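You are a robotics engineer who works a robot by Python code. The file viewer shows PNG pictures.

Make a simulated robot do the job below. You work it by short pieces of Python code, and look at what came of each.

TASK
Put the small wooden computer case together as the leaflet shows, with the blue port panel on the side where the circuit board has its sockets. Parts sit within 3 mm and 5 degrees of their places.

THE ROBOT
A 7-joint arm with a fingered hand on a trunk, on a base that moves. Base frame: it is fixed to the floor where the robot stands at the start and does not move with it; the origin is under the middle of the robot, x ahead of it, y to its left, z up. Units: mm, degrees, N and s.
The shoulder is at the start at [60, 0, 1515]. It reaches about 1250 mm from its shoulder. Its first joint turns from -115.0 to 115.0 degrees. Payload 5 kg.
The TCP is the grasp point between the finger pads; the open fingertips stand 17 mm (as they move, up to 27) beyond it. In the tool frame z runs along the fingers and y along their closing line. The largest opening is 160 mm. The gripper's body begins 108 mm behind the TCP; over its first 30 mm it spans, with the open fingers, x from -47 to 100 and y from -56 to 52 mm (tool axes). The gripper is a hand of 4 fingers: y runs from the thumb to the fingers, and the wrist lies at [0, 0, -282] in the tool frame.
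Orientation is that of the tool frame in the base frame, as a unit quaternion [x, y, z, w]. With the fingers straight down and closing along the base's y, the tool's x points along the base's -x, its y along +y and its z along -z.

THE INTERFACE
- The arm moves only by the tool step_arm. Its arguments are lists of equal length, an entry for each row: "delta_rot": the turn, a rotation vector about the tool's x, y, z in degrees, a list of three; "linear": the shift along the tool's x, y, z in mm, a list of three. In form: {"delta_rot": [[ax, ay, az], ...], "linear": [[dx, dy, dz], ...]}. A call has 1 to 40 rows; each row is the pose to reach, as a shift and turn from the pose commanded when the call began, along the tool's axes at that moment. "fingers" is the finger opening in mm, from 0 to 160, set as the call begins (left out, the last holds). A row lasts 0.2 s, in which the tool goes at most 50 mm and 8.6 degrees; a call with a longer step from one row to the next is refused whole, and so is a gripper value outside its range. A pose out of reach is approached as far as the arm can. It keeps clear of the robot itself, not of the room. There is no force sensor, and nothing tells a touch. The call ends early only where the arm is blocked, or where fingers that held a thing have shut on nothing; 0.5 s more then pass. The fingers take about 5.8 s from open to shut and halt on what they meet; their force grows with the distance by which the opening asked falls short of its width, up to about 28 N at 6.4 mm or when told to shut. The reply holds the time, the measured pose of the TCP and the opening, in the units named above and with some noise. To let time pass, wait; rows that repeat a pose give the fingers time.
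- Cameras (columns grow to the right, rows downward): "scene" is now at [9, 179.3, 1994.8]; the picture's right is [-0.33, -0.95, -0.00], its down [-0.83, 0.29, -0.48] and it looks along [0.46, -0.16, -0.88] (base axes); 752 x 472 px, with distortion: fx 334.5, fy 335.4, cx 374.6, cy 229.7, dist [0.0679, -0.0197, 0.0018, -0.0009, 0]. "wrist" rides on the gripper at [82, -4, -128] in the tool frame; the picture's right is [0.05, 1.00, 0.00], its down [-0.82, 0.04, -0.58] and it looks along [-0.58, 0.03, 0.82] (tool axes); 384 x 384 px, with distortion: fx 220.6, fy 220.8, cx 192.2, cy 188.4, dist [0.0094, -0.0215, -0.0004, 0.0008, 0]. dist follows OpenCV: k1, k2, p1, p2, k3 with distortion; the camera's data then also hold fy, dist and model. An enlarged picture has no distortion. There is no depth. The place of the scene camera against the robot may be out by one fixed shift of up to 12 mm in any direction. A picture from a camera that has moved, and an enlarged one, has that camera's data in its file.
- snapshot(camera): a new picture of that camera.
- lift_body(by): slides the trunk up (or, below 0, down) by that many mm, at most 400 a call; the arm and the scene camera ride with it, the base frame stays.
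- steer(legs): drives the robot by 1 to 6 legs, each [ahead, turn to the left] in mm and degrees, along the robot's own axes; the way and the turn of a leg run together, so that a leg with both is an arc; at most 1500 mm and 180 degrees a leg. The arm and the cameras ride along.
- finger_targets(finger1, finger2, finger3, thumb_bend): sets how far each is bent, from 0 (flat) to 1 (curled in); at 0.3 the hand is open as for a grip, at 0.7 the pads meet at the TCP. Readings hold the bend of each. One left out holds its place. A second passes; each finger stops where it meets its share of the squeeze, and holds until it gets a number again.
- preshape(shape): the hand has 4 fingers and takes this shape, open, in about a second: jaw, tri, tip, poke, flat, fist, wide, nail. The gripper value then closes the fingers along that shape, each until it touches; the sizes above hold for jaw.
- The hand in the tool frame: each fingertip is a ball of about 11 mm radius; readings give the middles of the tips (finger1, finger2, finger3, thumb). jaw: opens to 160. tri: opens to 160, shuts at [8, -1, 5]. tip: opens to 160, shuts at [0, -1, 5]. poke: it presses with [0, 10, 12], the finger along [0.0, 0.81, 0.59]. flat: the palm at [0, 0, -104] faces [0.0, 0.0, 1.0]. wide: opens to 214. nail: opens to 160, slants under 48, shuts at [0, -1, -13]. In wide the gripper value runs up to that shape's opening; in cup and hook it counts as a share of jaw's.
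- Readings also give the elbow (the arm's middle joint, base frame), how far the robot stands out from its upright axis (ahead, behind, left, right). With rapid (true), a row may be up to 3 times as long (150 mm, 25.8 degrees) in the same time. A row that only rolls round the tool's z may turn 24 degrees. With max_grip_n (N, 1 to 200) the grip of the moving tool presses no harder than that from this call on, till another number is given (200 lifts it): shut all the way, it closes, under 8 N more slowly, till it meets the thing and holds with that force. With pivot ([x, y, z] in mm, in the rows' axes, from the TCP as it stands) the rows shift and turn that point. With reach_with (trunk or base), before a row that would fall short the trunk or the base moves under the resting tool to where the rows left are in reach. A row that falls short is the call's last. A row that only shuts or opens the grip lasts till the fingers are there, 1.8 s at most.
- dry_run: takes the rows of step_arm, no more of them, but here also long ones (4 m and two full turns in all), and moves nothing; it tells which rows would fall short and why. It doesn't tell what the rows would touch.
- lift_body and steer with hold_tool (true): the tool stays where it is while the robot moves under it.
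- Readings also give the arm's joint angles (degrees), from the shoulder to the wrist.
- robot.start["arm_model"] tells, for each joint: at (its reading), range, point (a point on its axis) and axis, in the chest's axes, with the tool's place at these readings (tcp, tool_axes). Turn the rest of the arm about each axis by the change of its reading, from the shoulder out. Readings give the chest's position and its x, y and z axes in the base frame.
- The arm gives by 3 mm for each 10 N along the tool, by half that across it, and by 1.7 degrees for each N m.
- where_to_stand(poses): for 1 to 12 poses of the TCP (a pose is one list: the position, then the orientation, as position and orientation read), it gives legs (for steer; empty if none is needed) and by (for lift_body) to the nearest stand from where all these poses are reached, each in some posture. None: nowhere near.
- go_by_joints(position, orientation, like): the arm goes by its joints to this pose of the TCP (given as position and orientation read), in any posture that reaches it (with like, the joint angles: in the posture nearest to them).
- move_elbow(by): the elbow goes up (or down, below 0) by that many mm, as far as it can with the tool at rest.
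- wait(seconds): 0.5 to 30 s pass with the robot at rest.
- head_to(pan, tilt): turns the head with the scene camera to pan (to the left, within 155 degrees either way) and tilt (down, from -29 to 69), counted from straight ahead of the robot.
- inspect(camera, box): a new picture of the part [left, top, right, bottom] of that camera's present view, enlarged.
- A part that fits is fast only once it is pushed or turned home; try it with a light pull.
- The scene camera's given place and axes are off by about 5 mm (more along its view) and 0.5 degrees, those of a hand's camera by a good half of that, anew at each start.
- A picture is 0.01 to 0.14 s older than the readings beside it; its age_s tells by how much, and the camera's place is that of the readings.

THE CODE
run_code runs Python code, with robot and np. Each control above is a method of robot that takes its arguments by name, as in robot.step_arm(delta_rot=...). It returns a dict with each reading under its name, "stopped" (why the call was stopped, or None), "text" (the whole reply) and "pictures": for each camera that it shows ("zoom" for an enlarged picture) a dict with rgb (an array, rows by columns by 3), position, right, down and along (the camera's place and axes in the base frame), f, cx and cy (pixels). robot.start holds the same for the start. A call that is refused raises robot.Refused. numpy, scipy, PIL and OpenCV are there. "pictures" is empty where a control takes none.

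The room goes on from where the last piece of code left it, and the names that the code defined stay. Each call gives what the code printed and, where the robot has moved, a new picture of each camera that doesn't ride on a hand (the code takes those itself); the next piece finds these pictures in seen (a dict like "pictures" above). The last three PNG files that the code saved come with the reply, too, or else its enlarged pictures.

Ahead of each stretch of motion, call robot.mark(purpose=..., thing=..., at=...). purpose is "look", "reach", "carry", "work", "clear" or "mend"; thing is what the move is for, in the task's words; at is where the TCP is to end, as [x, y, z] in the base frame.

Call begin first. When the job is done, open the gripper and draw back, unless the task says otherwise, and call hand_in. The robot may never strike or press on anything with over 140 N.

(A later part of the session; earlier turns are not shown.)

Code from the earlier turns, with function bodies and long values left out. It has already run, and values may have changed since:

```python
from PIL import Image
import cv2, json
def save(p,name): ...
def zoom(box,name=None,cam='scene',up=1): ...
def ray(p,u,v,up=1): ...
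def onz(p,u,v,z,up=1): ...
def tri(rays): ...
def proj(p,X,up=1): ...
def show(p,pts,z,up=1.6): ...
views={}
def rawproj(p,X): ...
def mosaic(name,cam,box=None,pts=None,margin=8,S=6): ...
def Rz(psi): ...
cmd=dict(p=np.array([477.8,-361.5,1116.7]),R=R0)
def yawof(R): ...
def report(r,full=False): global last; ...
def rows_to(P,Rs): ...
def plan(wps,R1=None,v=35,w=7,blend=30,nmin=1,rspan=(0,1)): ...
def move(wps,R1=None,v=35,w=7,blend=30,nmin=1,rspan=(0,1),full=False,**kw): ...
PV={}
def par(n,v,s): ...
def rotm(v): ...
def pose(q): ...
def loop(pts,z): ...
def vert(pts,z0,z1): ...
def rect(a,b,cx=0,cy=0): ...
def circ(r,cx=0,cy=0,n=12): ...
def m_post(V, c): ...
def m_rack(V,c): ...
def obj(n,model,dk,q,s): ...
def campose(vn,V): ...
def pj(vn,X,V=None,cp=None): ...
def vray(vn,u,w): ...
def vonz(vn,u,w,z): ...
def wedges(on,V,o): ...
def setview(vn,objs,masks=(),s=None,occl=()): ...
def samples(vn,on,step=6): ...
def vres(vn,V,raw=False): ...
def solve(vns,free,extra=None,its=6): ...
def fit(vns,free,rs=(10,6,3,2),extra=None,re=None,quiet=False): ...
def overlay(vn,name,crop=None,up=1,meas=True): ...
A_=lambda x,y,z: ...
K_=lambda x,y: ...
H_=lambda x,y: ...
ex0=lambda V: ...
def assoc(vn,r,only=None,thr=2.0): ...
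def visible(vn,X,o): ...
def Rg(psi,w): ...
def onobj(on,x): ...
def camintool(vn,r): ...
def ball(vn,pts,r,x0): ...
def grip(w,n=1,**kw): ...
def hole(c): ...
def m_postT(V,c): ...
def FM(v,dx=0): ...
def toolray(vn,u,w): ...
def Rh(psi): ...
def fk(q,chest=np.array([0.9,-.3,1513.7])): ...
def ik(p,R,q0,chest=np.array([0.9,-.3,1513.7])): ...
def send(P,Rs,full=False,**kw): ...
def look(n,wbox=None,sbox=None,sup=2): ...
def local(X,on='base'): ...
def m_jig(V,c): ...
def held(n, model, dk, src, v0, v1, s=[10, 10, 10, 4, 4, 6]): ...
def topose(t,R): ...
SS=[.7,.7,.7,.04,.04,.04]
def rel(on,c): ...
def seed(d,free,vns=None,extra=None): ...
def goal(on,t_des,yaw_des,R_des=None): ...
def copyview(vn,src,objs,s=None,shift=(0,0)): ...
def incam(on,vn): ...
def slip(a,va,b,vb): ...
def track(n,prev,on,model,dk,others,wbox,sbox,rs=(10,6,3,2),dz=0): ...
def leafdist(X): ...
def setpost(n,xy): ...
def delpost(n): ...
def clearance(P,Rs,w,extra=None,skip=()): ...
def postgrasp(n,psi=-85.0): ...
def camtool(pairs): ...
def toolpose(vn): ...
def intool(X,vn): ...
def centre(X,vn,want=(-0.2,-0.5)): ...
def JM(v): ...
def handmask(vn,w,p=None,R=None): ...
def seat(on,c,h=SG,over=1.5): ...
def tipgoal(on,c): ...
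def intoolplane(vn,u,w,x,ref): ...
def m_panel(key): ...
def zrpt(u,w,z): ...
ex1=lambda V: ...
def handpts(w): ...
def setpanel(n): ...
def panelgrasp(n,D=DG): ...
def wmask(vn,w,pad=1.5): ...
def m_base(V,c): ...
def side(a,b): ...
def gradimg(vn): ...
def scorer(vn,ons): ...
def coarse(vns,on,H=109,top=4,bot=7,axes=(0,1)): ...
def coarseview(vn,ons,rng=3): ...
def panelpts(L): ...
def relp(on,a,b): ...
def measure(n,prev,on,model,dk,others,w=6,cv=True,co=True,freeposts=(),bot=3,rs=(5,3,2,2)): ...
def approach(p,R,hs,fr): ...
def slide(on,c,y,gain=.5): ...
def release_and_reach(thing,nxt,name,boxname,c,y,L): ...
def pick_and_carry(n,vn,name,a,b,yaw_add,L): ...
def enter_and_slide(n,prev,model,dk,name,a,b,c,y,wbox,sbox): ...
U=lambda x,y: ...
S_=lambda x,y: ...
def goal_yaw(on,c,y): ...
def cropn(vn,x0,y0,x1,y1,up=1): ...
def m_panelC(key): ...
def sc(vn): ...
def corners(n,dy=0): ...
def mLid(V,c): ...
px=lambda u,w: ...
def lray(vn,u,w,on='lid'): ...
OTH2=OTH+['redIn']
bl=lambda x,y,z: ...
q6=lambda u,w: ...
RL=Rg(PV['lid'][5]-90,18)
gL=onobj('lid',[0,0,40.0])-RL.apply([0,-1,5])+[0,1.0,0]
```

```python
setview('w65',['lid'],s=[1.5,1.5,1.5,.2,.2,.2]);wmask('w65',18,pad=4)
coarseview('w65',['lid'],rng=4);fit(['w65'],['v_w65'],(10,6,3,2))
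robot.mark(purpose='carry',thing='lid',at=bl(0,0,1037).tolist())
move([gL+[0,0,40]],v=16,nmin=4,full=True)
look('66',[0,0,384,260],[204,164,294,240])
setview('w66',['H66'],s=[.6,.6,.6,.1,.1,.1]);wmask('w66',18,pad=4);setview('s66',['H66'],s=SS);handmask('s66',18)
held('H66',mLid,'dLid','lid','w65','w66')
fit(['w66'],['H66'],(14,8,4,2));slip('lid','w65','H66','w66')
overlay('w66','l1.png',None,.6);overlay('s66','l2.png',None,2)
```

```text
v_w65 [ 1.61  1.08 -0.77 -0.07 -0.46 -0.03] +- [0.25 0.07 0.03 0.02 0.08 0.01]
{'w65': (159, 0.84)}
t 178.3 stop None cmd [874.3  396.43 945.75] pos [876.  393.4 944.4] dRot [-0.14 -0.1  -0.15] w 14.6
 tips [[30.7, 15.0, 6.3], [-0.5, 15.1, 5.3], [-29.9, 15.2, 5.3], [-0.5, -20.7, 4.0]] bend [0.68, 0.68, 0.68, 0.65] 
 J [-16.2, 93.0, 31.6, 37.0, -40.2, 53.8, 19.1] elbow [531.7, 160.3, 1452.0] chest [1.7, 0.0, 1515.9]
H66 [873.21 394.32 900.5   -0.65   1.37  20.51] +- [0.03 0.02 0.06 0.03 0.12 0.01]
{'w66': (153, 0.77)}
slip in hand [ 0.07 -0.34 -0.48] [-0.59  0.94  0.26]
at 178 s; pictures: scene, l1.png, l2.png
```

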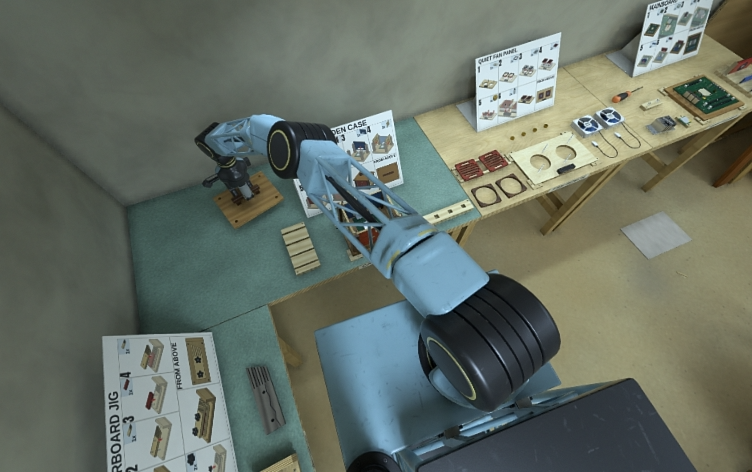

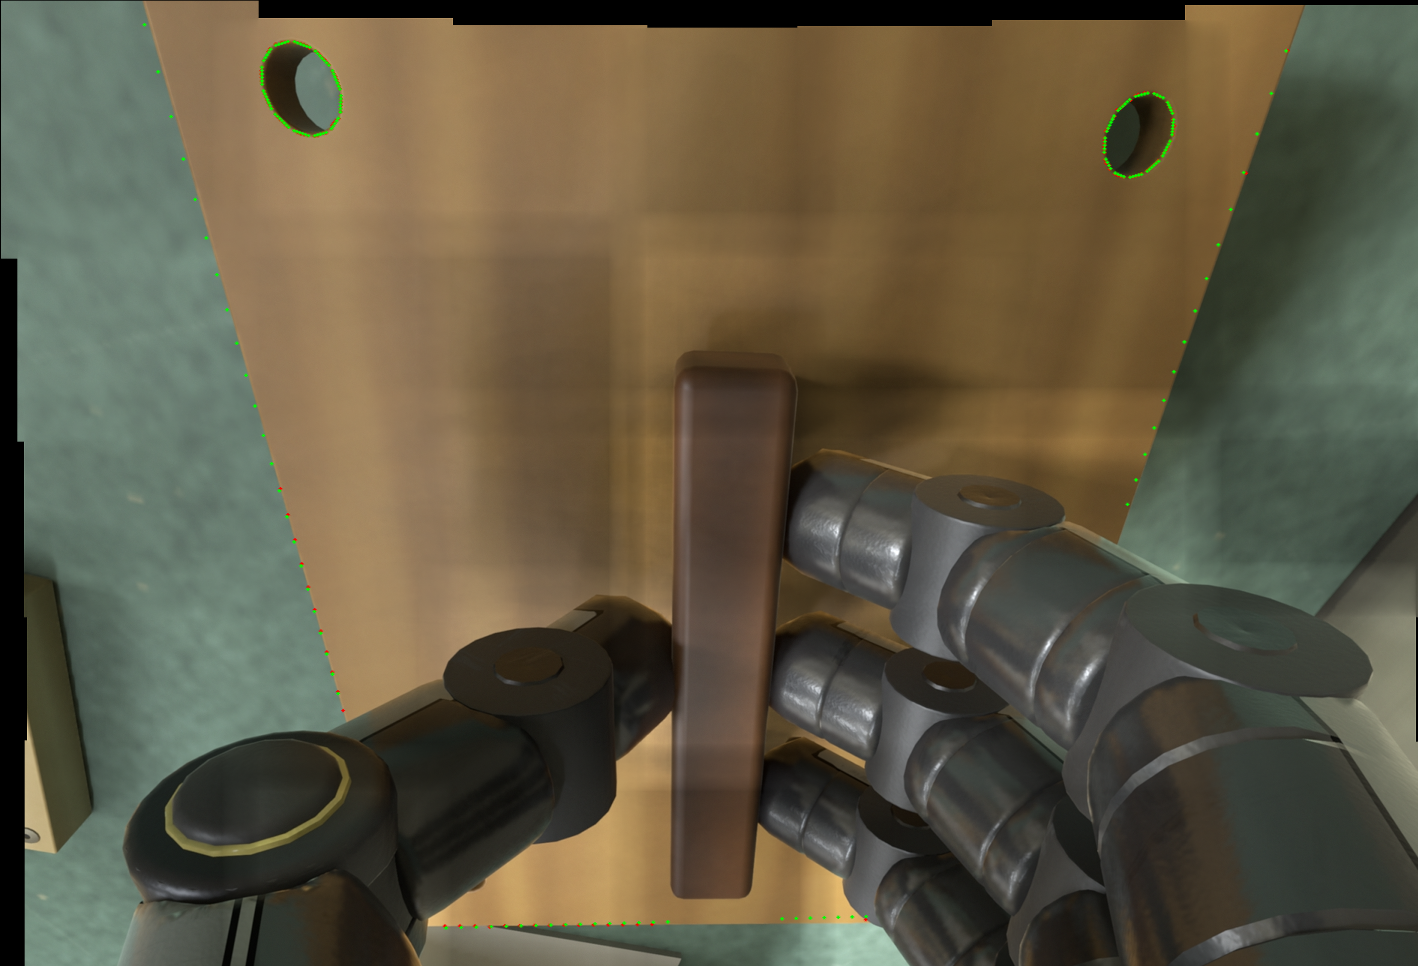

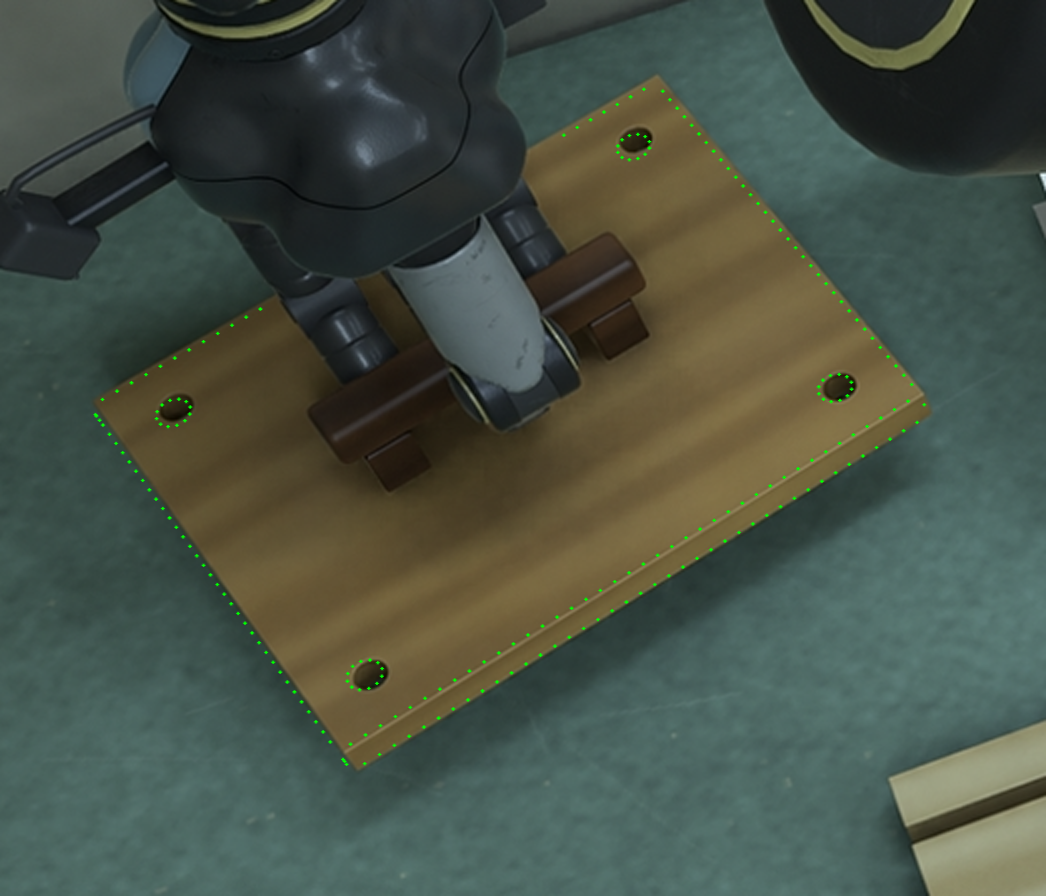

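```python
setview('w66',['H66'],s=[1.5,1.5,1.5,.25,.25,.25]);wmask('w66',18,pad=4)
fit(['s66'],['H66'],(5,3,2))
fit(['w66'],['v_w66'],(14,8,5))
fit(['w66','s66'],['H66','v_w66','v_s66'],(4,3,2,2));slip('lid','w65','H66','w66')
overlay('w66','l1.png',None,.6);overlay('s66','l2.png',None,2)
DW=np.array([onobj(k,[0,0,110]) for k in('FL','NL','NR','FR')]);print(DW)
cC=DW.mean(0);cC[2]=992.5
yC=np.mean([np.degrees(np.arctan2(*(DW[0]-DW[3])[1::-1]))-90,np.degrees(np.arctan2(*(DW[1]-DW[2])[1::-1]))-90,np.degrees(np.arctan2(*(DW[0]-DW[1])[1::-1])),np.degrees(np.arctan2(*(DW[3]-DW[2])[1::-1]))]);print(cC,yC,PV['base'])
pH,RH=goal('H66',cC,yC);print(pH)
t,R=pose(PV['H66']);pts=[[x,y,z] for x in np.linspace(-85,85,12) for y in np.linspace(-105,105,15) for z in(0,12)]
ext=np.c_[cmd['R'].inv().apply(np.array(pts)@R.T+t-cmd['p']),np.zeros(len(pts))]
wp=[cmd['p']+[-8,0,45],bl(45,350,pH[2]+55),bl(0,40,pH[2]+55),pH+[0,0,36]]
P,Rs=plan(wp,RH,v=36,blend=130,rspan=(.05,.8))
print(len(P),clearance(P,Rs,18,ext));print(robot.dry_run(**rows_to(P+[pH],Rs+[RH]))['text']);print(np.round(P))
```

```text
H66 [874.4  392.96 900.28  -0.58  -0.1   20.39] +- [0.63 0.17 0.79 0.1  0.1  0.06]
{'s66': (219, 0.17)}
v_w66 [ 0.44 -1.28 -0.74  0.05 -0.39 -0.09] +- [0.2  0.07 0.03 0.02 0.06 0.01]
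{'w66': (193, 1.34)}
H66 [874.24 393.86 900.76  -0.54   0.01  20.42] +- [0.98 0.96 0.94 0.1  0.1  0.07]
v_w66 [ 0.15 -0.43 -0.27  0.04 -0.43 -0.04] +- [0.92 0.92 0.95 0.1  0.13 0.07]
v_s66 [0.17 0.31 0.1  0.02 0.   0.02] +- [0.65 0.65 0.65 0.04 0.04 0.04]
{'w66': (155, 1.0), 's66': (219, 0.2)}
slip in hand [-0.23 -0.47 -0.17] [-0.53  0.    0.21]
[[ 677.32   75.    992.77]
 [ 547.62   63.72  992.15]
 [ 562.23 -105.93  992.76]
 [ 691.82  -94.74  992.66]]
[619.75 -15.49 992.5 ] 4.926996183864584 [619.79 -15.58 882.52  -0.    -0.     4.9 ]
[ 620.37  -13.43 1037.52]
20 {'FL': (36.0, 19), 'FLd': (19.0, 19), 'NL': (36.0, 19), 'NLd': (19.0, 19), 'NR': (36.0, 19), 'NRd': (19.0, 19), 'FR': (36.0, 19), 'FRd': (19.0, 19), 'blueIn': (37.0, 19), 'v1In': (37.0, 19), 'v2In': (37.1, 19)}
every row is in reach
fingertips at the last pose, as now bent (base frame): [[633.0, 18.0, 1033.0], [636.0, -12.0, 1033.0], [638.0, -42.0, 1033.0], [600.0, -15.0, 1033.0]]
[[ 873.  396.  955.]
 [ 867.  396.  979.]
 [ 842.  390. 1001.]
 [ 811.  382. 1015.]
 [ 780.  374. 1028.]
 [ 750.  366. 1042.]
 [ 719.  356. 1055.]
 [ 691.  340. 1067.]
 [ 667.  318. 1078.]
 [ 648.  290. 1085.]
 [ 636.  258. 1090.]
 [ 629.  224. 1092.]
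 [ 626.  190. 1093.]
 [ 624.  155. 1093.]
 [ 622.  121. 1093.]
 [ 620.   86. 1093.]
 [ 618.   52. 1093.]
 [ 617.   18. 1088.]
 [ 619.   -5. 1078.]
 [ 620.  -13. 1074.]]
at 178 s; pictures: scene, l1.png, l2.png
```

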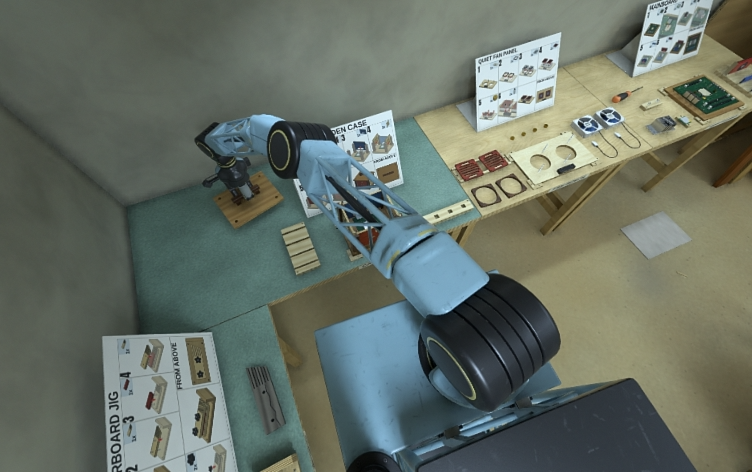

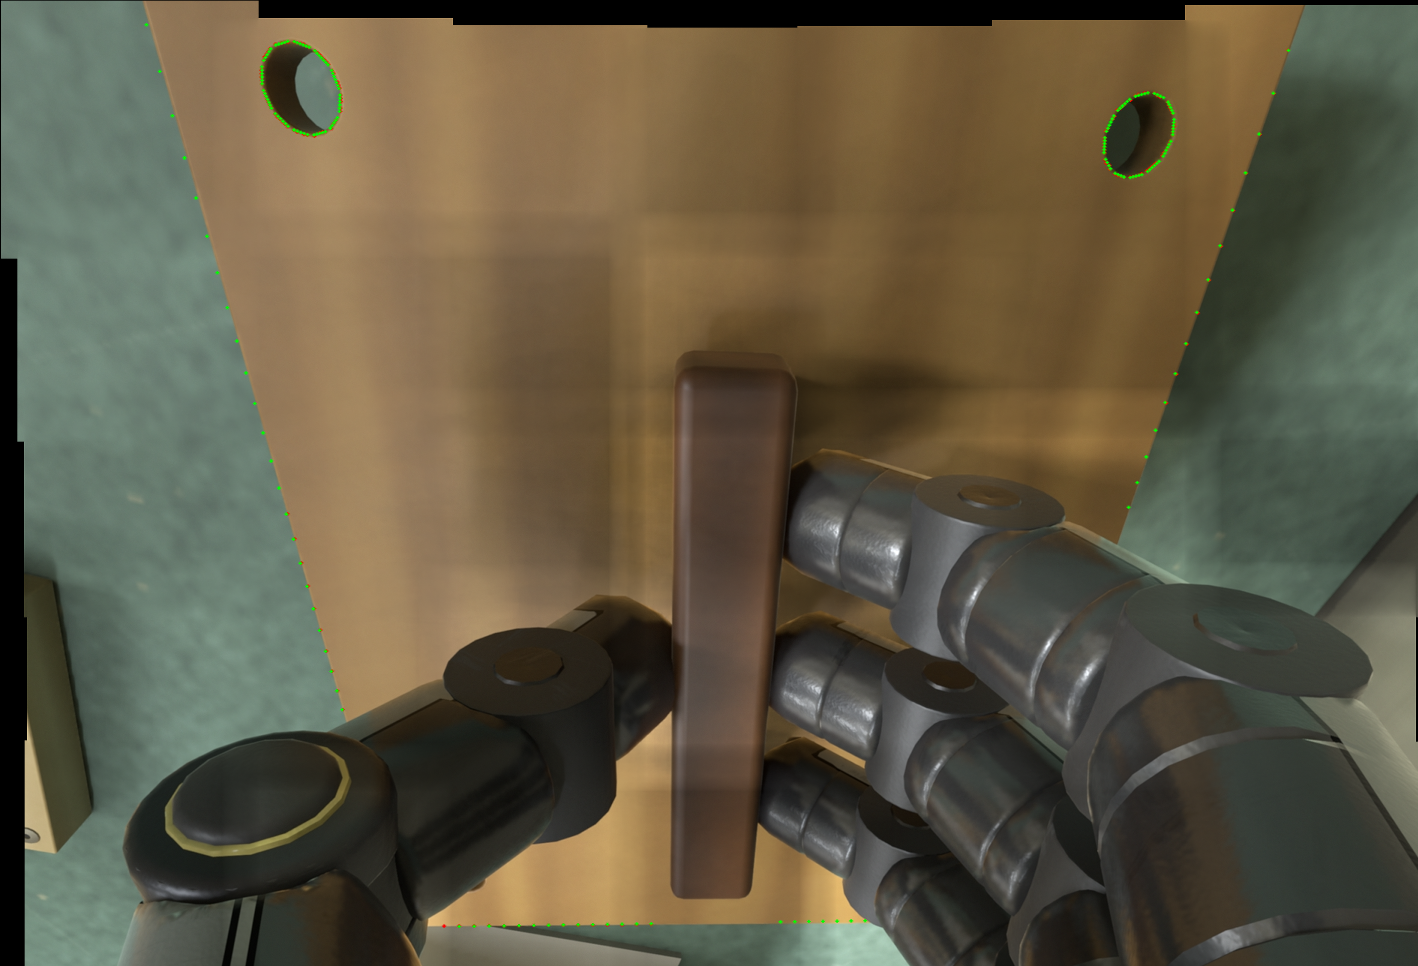

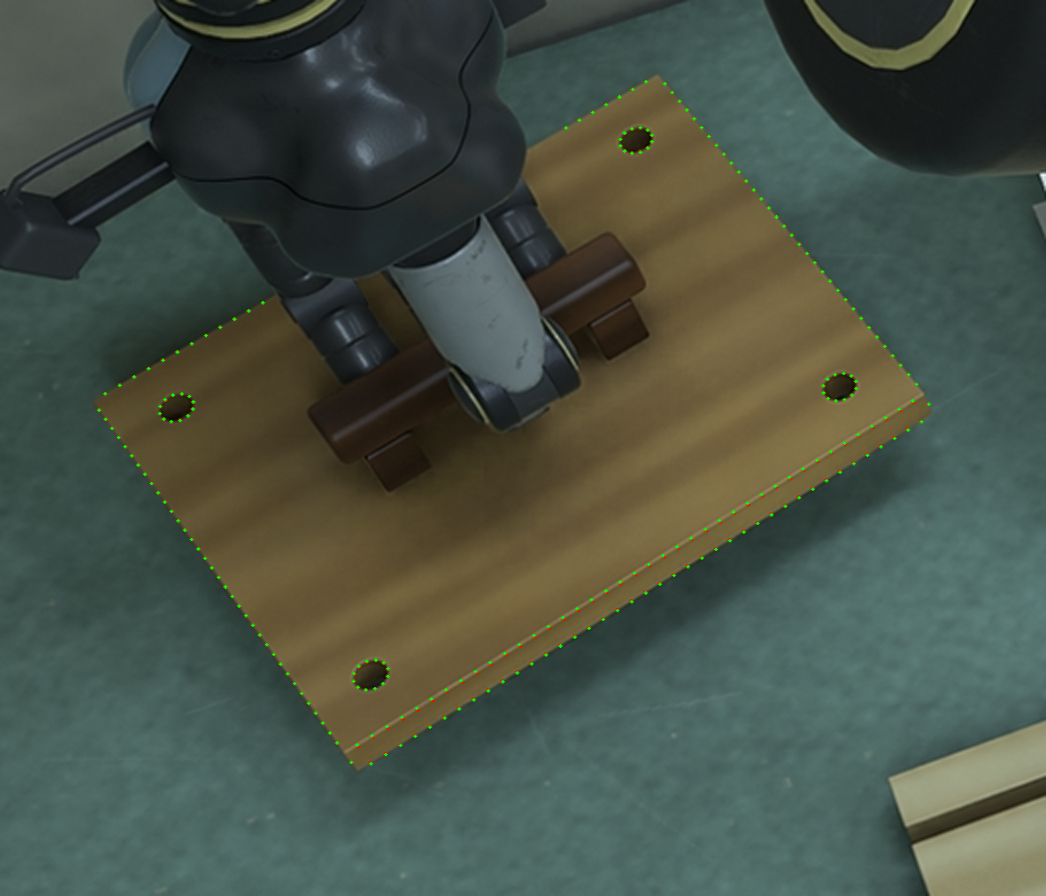

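```python
pH2=pH+[0.7,-1.8,-0.8]
wp=[cmd['p']+[-8,0,45],bl(45,350,pH2[2]+52),bl(0,25,pH2[2]+52),pH2+[0,0,29]]
P,Rs=plan(wp,RH,v=36,blend=130,rspan=(.05,.8))
P=P[:-1]+[pH2+[0,0,30.5],pH2+[0,0,28]];Rs=Rs+[RH]
print(len(P),clearance(P,Rs,18,ext))
send(P,Rs,full=True)
look('67',[0,0,384,260],[314,176,441,266])
Image.fromarray(cv2.resize(views['w67']['rgb'],None,fx=.6,fy=.6,interpolation=cv2.INTER_AREA)).save('l1.png')
```

```text
21 {'FL': (27.2, 20), 'FLd': (10.2, 20), 'NL': (27.2, 20), 'NLd': (10.2, 20), 'NR': (27.2, 20), 'NRd': (10.5, 20), 'FR': (27.2, 20), 'FRd': (10.5, 20), 'blueIn': (28.2, 20), 'v1In': (28.4, 20), 'v2In': (28.2, 20)}
t 182.9 stop None cmd [ 621.07  -15.23 1064.72] pos [ 623.1  -16.  1065. ] dRot [0.02 0.14 0.02] w 14.5
 tips [[30.7, 14.0, 6.9], [-0.5, 15.1, 5.3], [-29.9, 15.2, 5.3], [-0.5, -20.7, 4.0]] bend [0.68, 0.68, 0.68, 0.65] 
 J [13.5, 52.9, 13.3, 117.4, -51.2, 12.2, 39.9] elbow [474.3, -85.8, 1785.9] chest [0.7, -0.4, 1516.1]
at 183 s; pictures: scene, l2.png, l1.png
```

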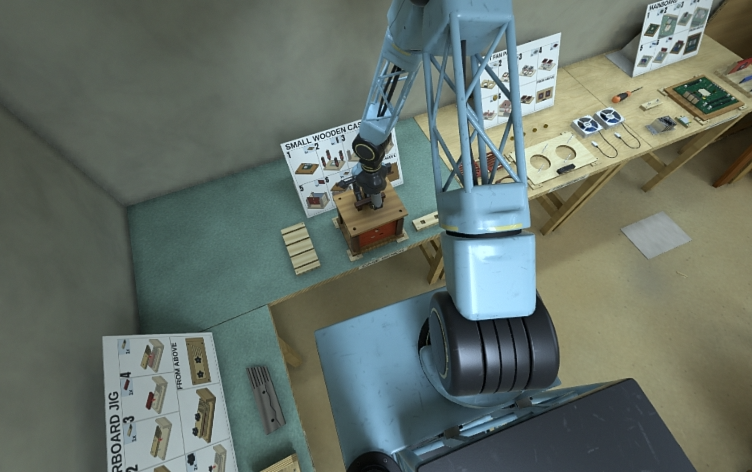

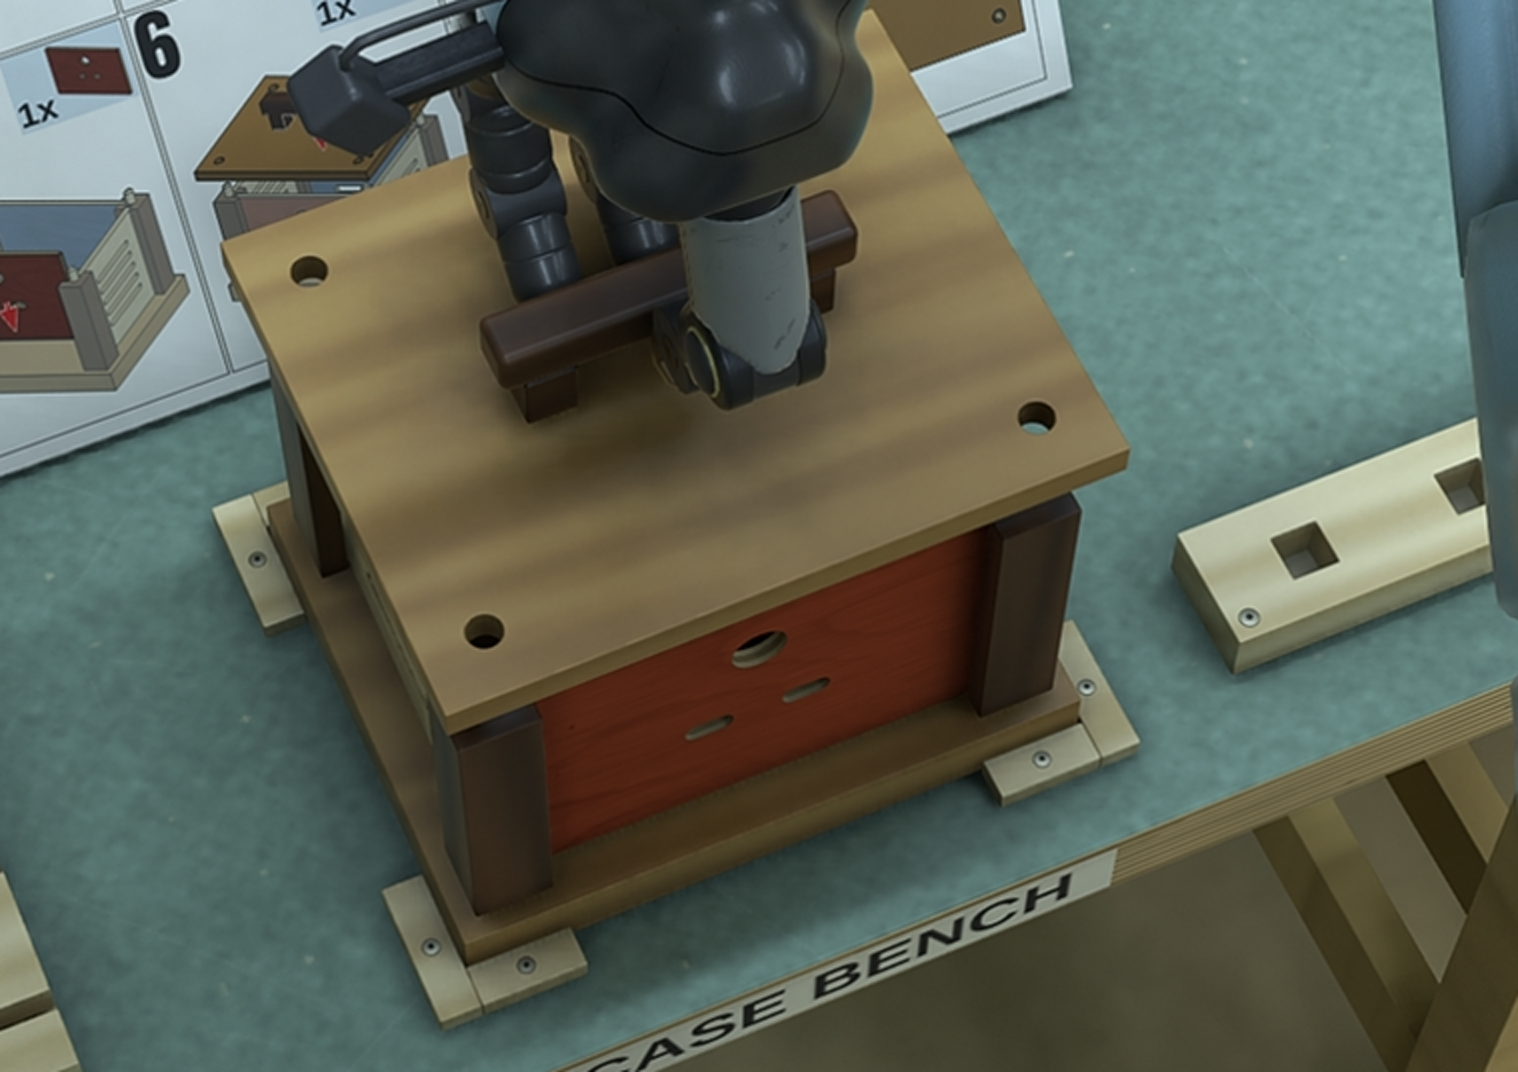

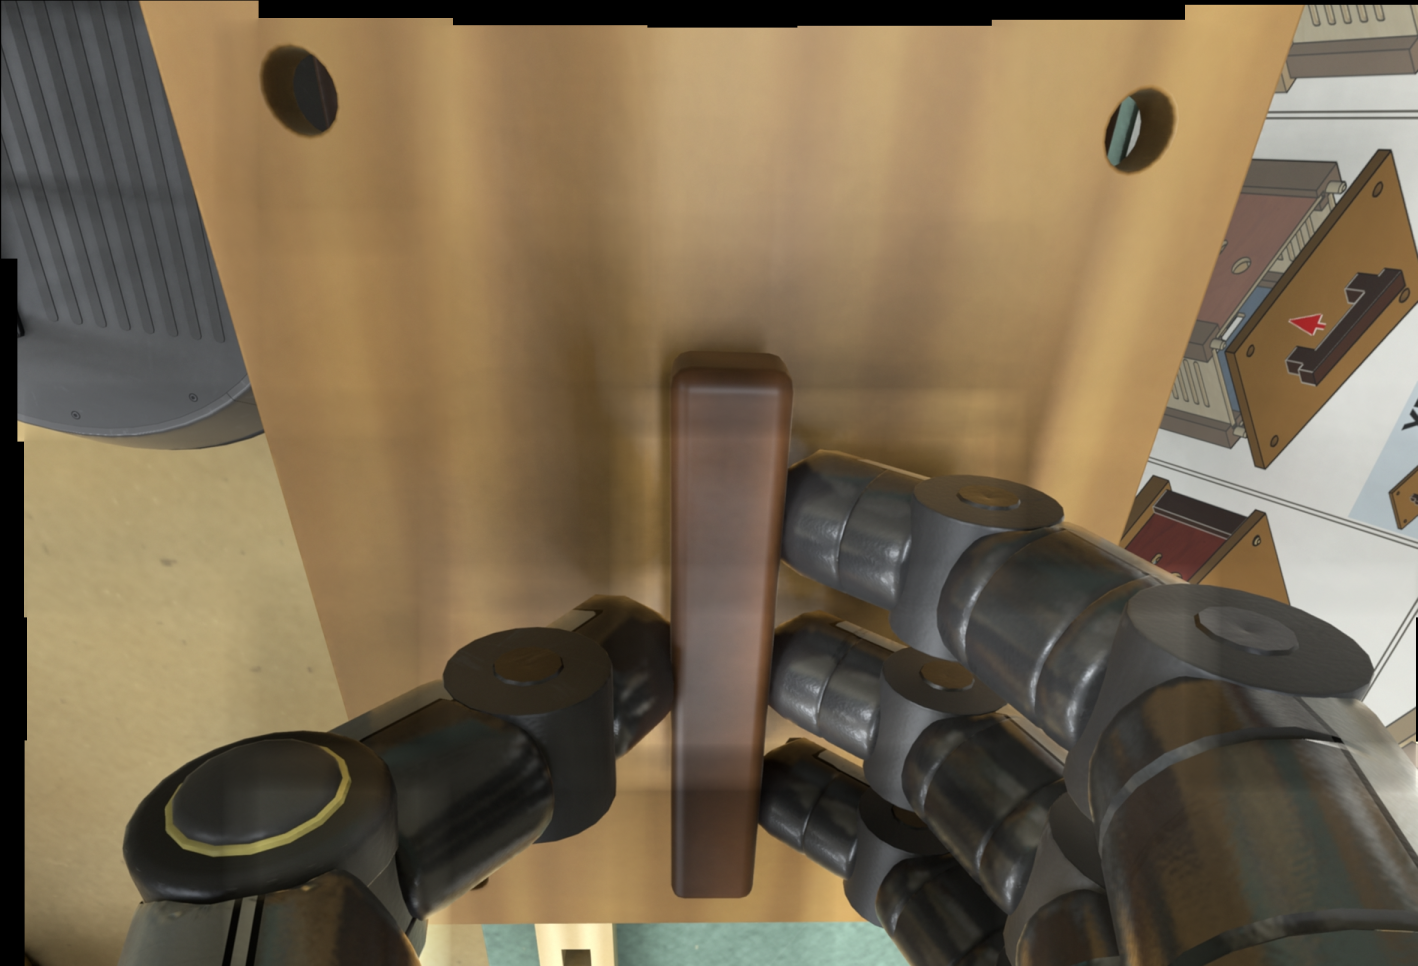

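```python
def mlid(n,prev):
    hn,wn,sn='H'+n,'w'+n,'s'+n
    setview(wn,[hn],s=[1.0,1.0,1.0,.25,.25,.25]);wmask(wn,18,pad=4)
    held(hn,mLid,'dLid','H'+prev,'w'+prev,wn)
    setview(sn,OTH2+[hn],s=SS);handmask(sn,18)
    fit([sn],[hn,'v_'+sn],(6,4,3,2));fit([wn],['v_'+wn],(14,8,5),quiet=True)
    fit([wn,sn],[hn,'v_'+wn,'v_'+sn],(4,3,2,2));slip('H'+prev,'w'+prev,hn,wn)
    for k,(x,y),d in zip(('FL','NL','NR','FR'),((65,85),(-65,85),(-65,-85),(65,-85)),DW):
        print(k,(onobj(hn,[x,y,0])-np.r_[d[:2],992.5])@rotm([0,0,yC]))
    overlay(wn,'l1.png',None,.6);overlay(sn,'l2.png',None,2)
mlid('67','66')
```

```text
H67 [ 619.09  -16.28 1020.95    0.33   -0.4     5.48] +- [0.47 0.17 0.76 0.14 0.14 0.07]
v_s67 [ 0.17  0.07 -0.18 -0.01 -0.    0.03] +- [0.5  0.52 0.49 0.02 0.02 0.02]
{'s67': (598, 0.21)}
{'w67': (170, 0.8)}
H67 [ 618.71  -16.15 1021.49    0.57   -0.3     5.56] +- [0.36 0.14 0.57 0.11 0.12 0.06]
v_w67 [ 0.5   1.87 -0.6  -0.22  0.07  0.04] +- [0.4  0.33 0.61 0.11 0.12 0.07]
v_s67 [ 0.13 -0.07 -0.05  0.   -0.    0.03] +- [0.49 0.51 0.47 0.02 0.02 0.02]
{'w67': (129, 0.52), 's67': (598, 0.22)}
slip in hand [0.63 0.36 0.85] [ 0.47 -0.95  0.49]
FL [-2.17 -0.08 30.19]
NL [-1.97 -1.4  29.39]
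NR [-0.08 -1.11 27.8 ]
FR [-0.16  0.3  28.6 ]
at 183 s; pictures: l1.png, l2.png
```

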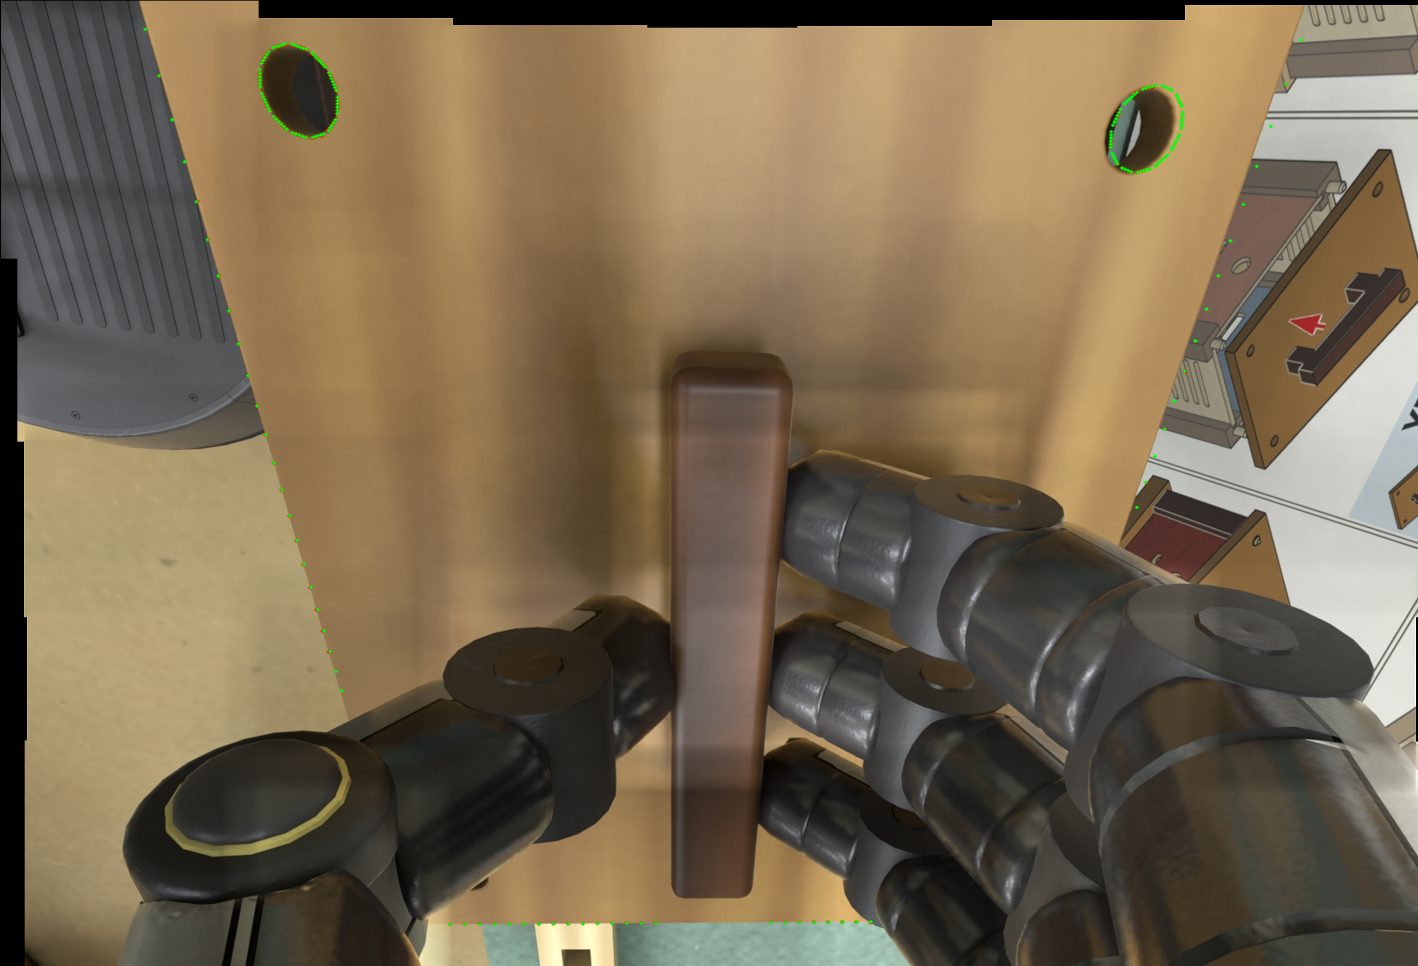

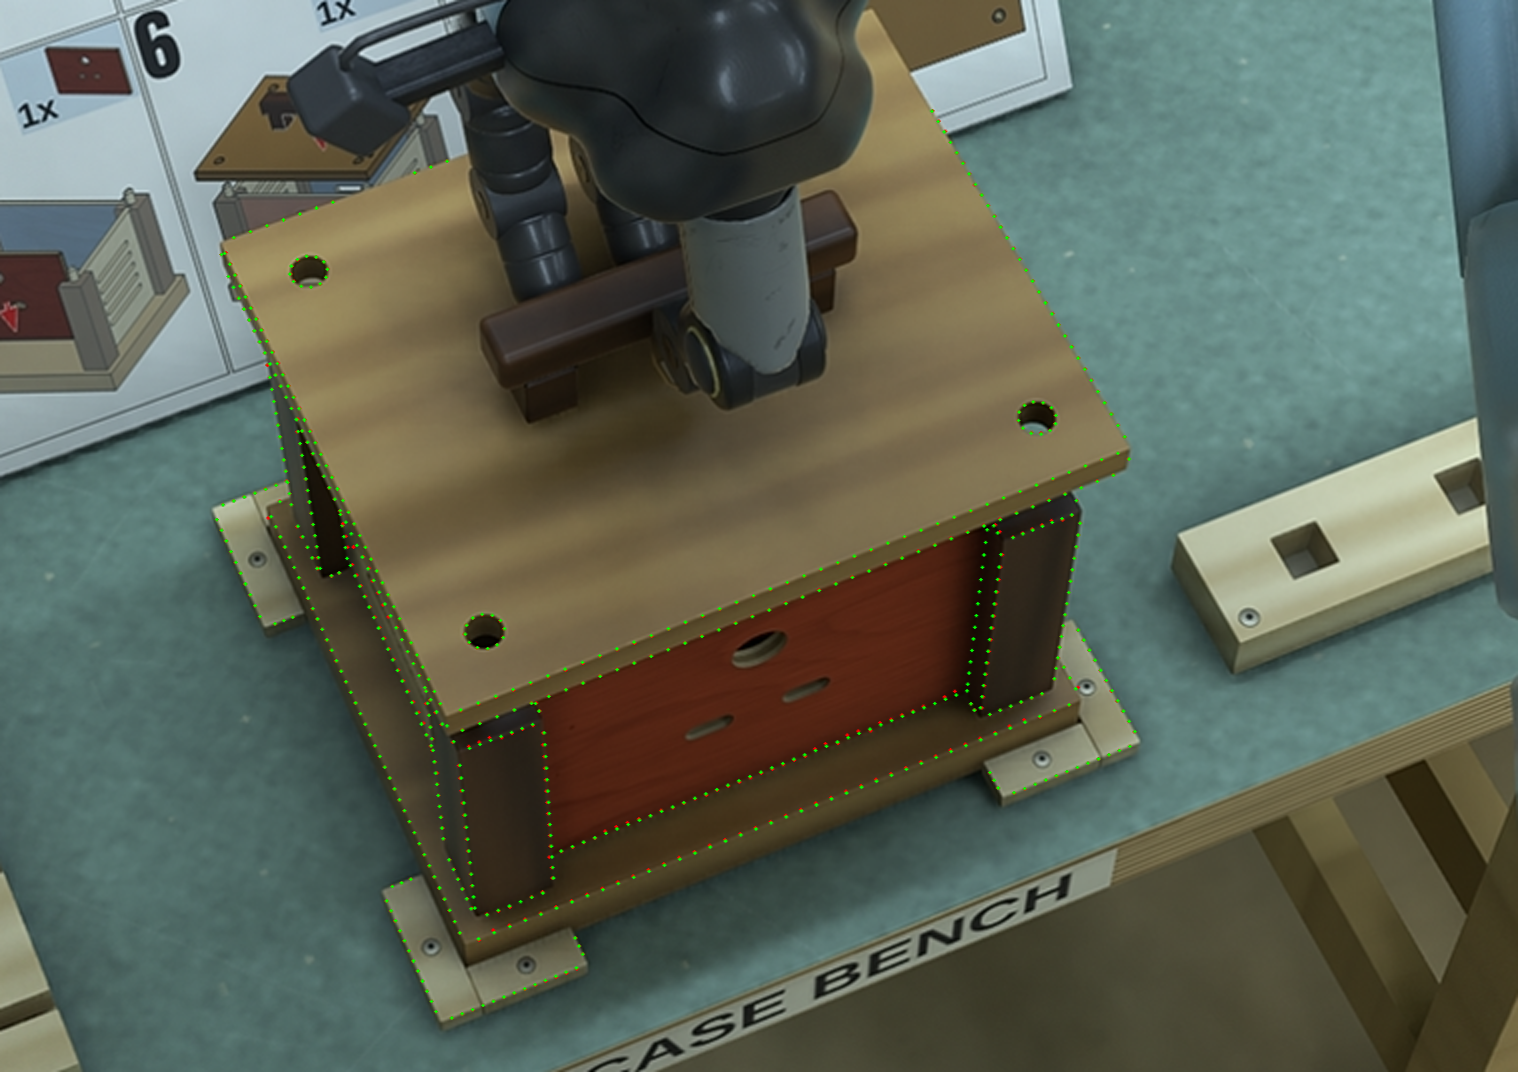

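```python
def lidrep(hn):
    for k,(x,y),d in zip(('FL','NL','NR','FR'),((65,85),(-65,85),(-65,-85),(65,-85)),DW):
        print(k,(onobj(hn,[x,y,0])-np.r_[d[:2],992.5])@rotm([0,0,yC]))
seed({'w67':[('H67',[-65,85,12],q6(299,90.5)),('H67',[65,85,12],q6(1139.5,130.5))]},['v_w67'])
fit(['w67'],['v_w67'],(6,4,3))
fit(['w67','s67'],['H67','v_w67','v_s67'],(5,4,3,2,2));slip('H66','w66','H67','w67');lidrep('H67')
overlay('w67','l1.png',None,.6);overlay('s67','l2.png',(80,80,600,400),3)
```

```text
w67 [-0.03  0.05  0.08 -0.09]
v_w67 [ 0.46  1.18  0.55  0.1  -0.08  0.17] +- [0.17 0.05 0.02 0.02 0.05 0.01]
{'w67': (196, 0.52)}
H67 [ 618.89  -16.22 1021.19    0.46   -0.31    5.52] +- [0.36 0.14 0.57 0.11 0.12 0.06]
v_w67 [ 0.74  1.41  0.1  -0.   -0.07  0.13] +- [0.4  0.33 0.61 0.11 0.12 0.06]
v_s67 [ 0.2  -0.01 -0.15 -0.   -0.    0.03] +- [0.49 0.51 0.47 0.02 0.02 0.02]
{'w67': (190, 0.54), 's67': (598, 0.21)}
slip in hand [0.06 0.1  0.11] [ 0.15 -0.82  0.35]
FL [-1.92 -0.2  29.73]
NL [-1.73 -1.43 28.93]
NR [ 0.04 -1.15 27.65]
FR [-0.04  0.17 28.45]
at 183 s; pictures: l1.png, l2.png
```

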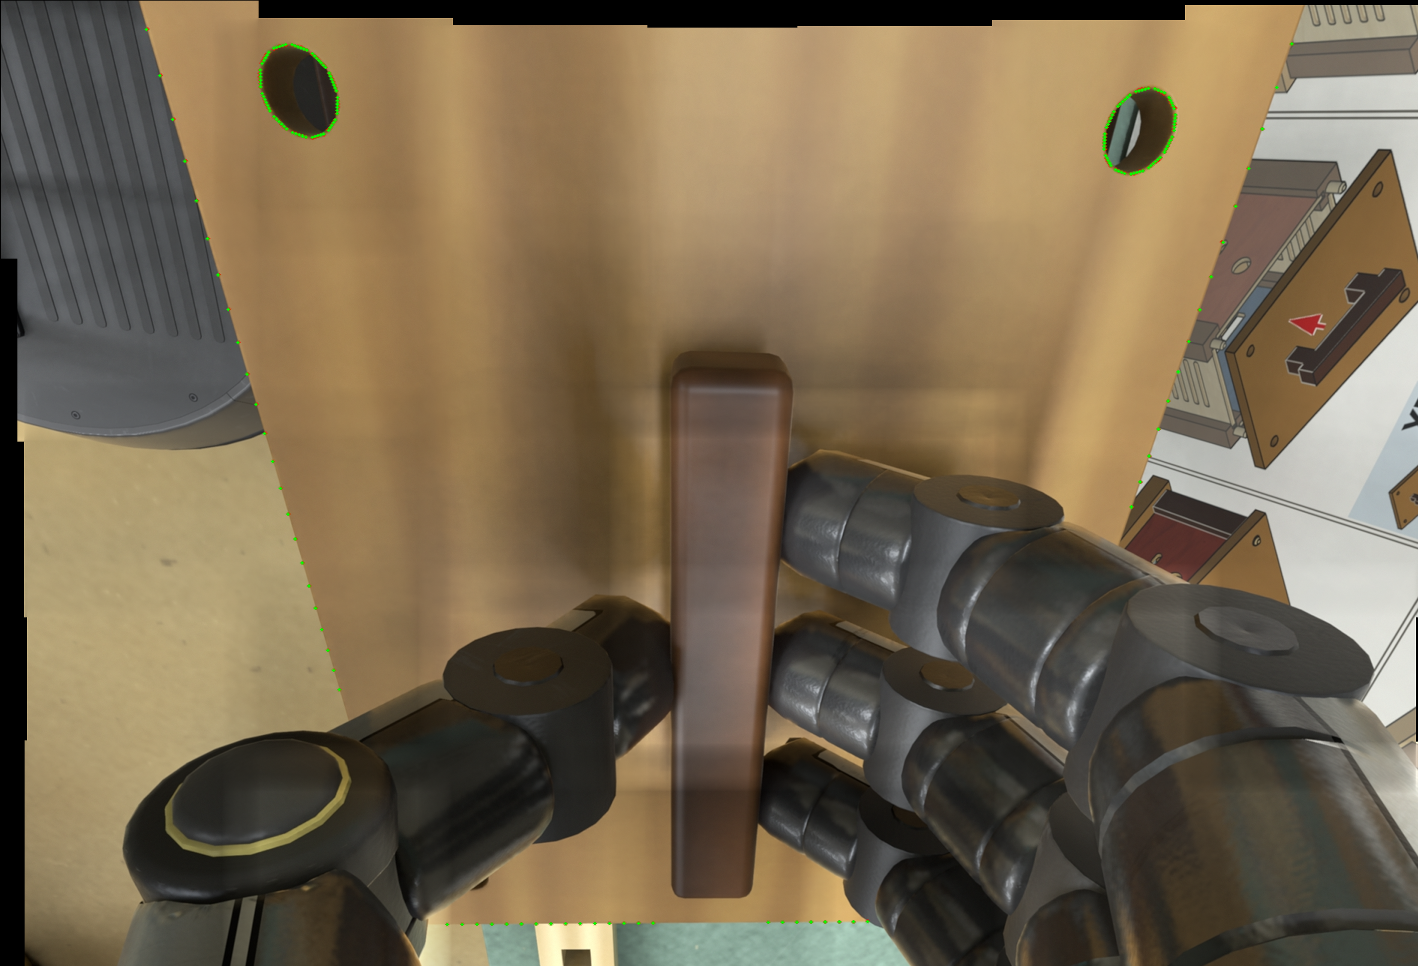

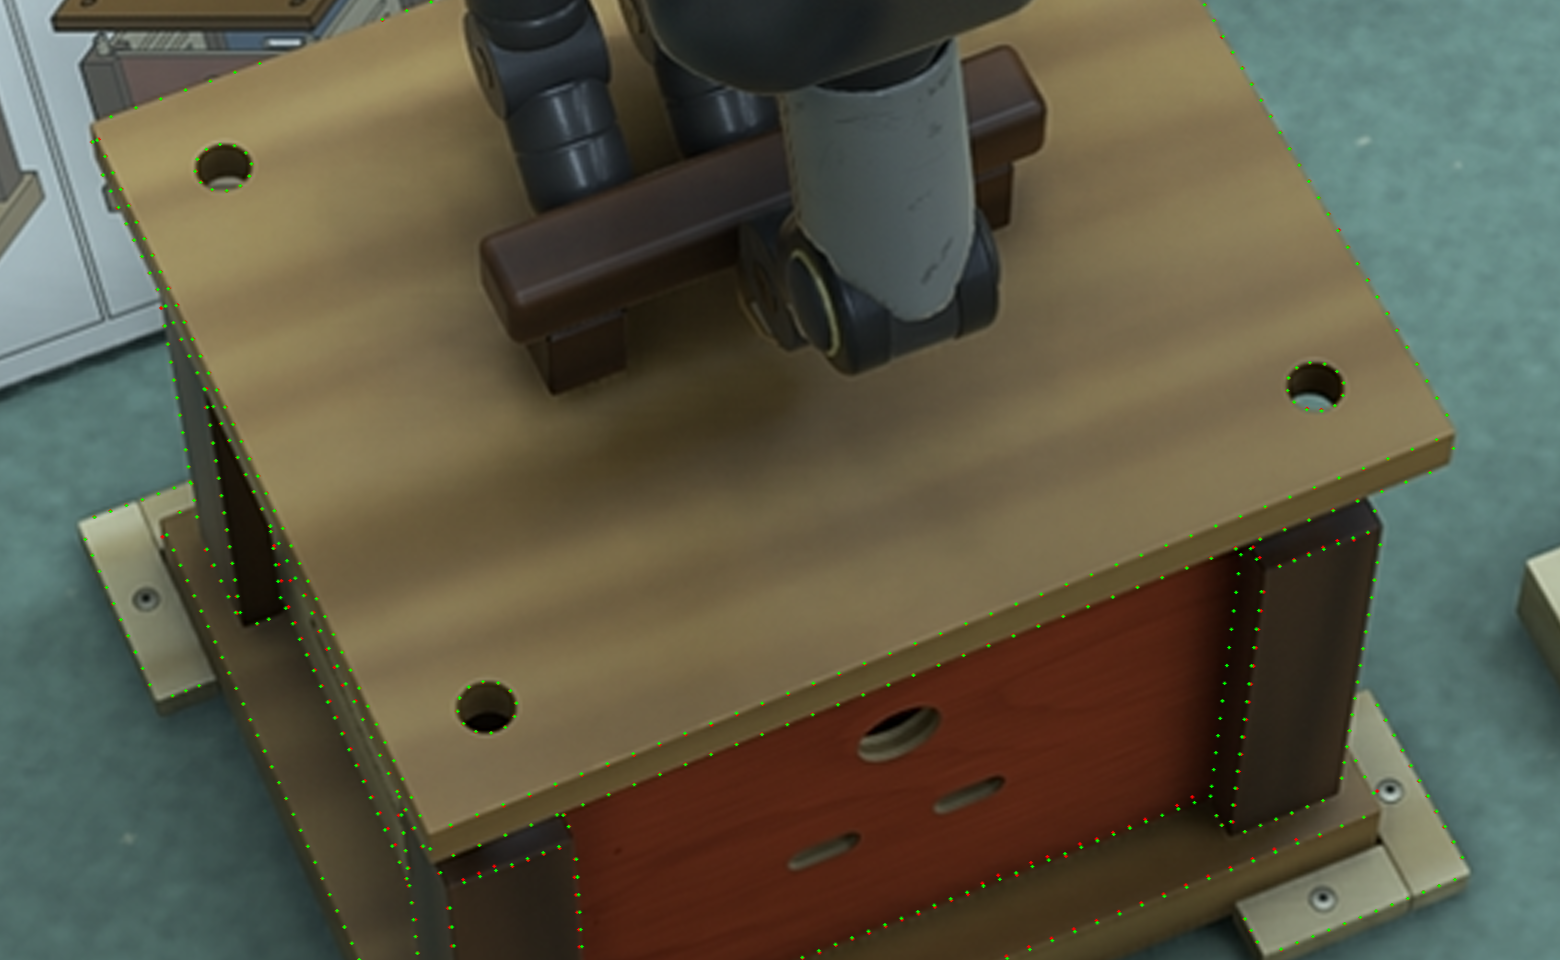

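```python
pG,RG=goal('H67',cC,yC);print(pG)
approach(pG,RG,(24,20.5,17.5,15),(.7,1))
look('68',[0,0,384,260],[314,176,441,266])
mlid('68','67')
```

```text
[ 622.17  -14.17 1036.01]
t 184.2 stop None cmd [ 622.17  -14.17 1051.01] pos [ 622.7  -13.  1052.8] dRot [-0.16  0.14  0.03] w 14.5
H68 [ 620.39  -13.44 1008.76   -0.36   -0.2     4.7 ] +- [0.48 0.17 0.77 0.14 0.15 0.07]
v_s68 [ 0.12  0.04 -0.19 -0.01 -0.    0.02] +- [0.5  0.53 0.5  0.02 0.02 0.02]
{'s68': (554, 0.22)}
{'w68': (195, 0.59)}
H68 [ 620.29  -13.39 1008.89   -0.32   -0.14    4.71] +- [0.36 0.14 0.57 0.11 0.12 0.06]
v_w68 [-0.02 -0.43 -0.03 -0.02  0.05  0.02] +- [0.4  0.33 0.61 0.11 0.12 0.06]
v_s68 [ 0.16  0.06 -0.16 -0.01 -0.    0.02] +- [0.49 0.53 0.48 0.02 0.02 0.02]
{'w68': (181, 0.43), 's68': (554, 0.21)}
slip in hand [ 0.13 -0.04 -0.07] [-0.02 -0.14  0.02]
FL [ 0.92  1.58 16.03]
NL [ 1.11  2.18 15.76]
NR [ 0.47  2.46 16.76]
FR [ 0.4   1.94 17.02]
at 184 s; pictures: scene, l1.png, l2.png
```

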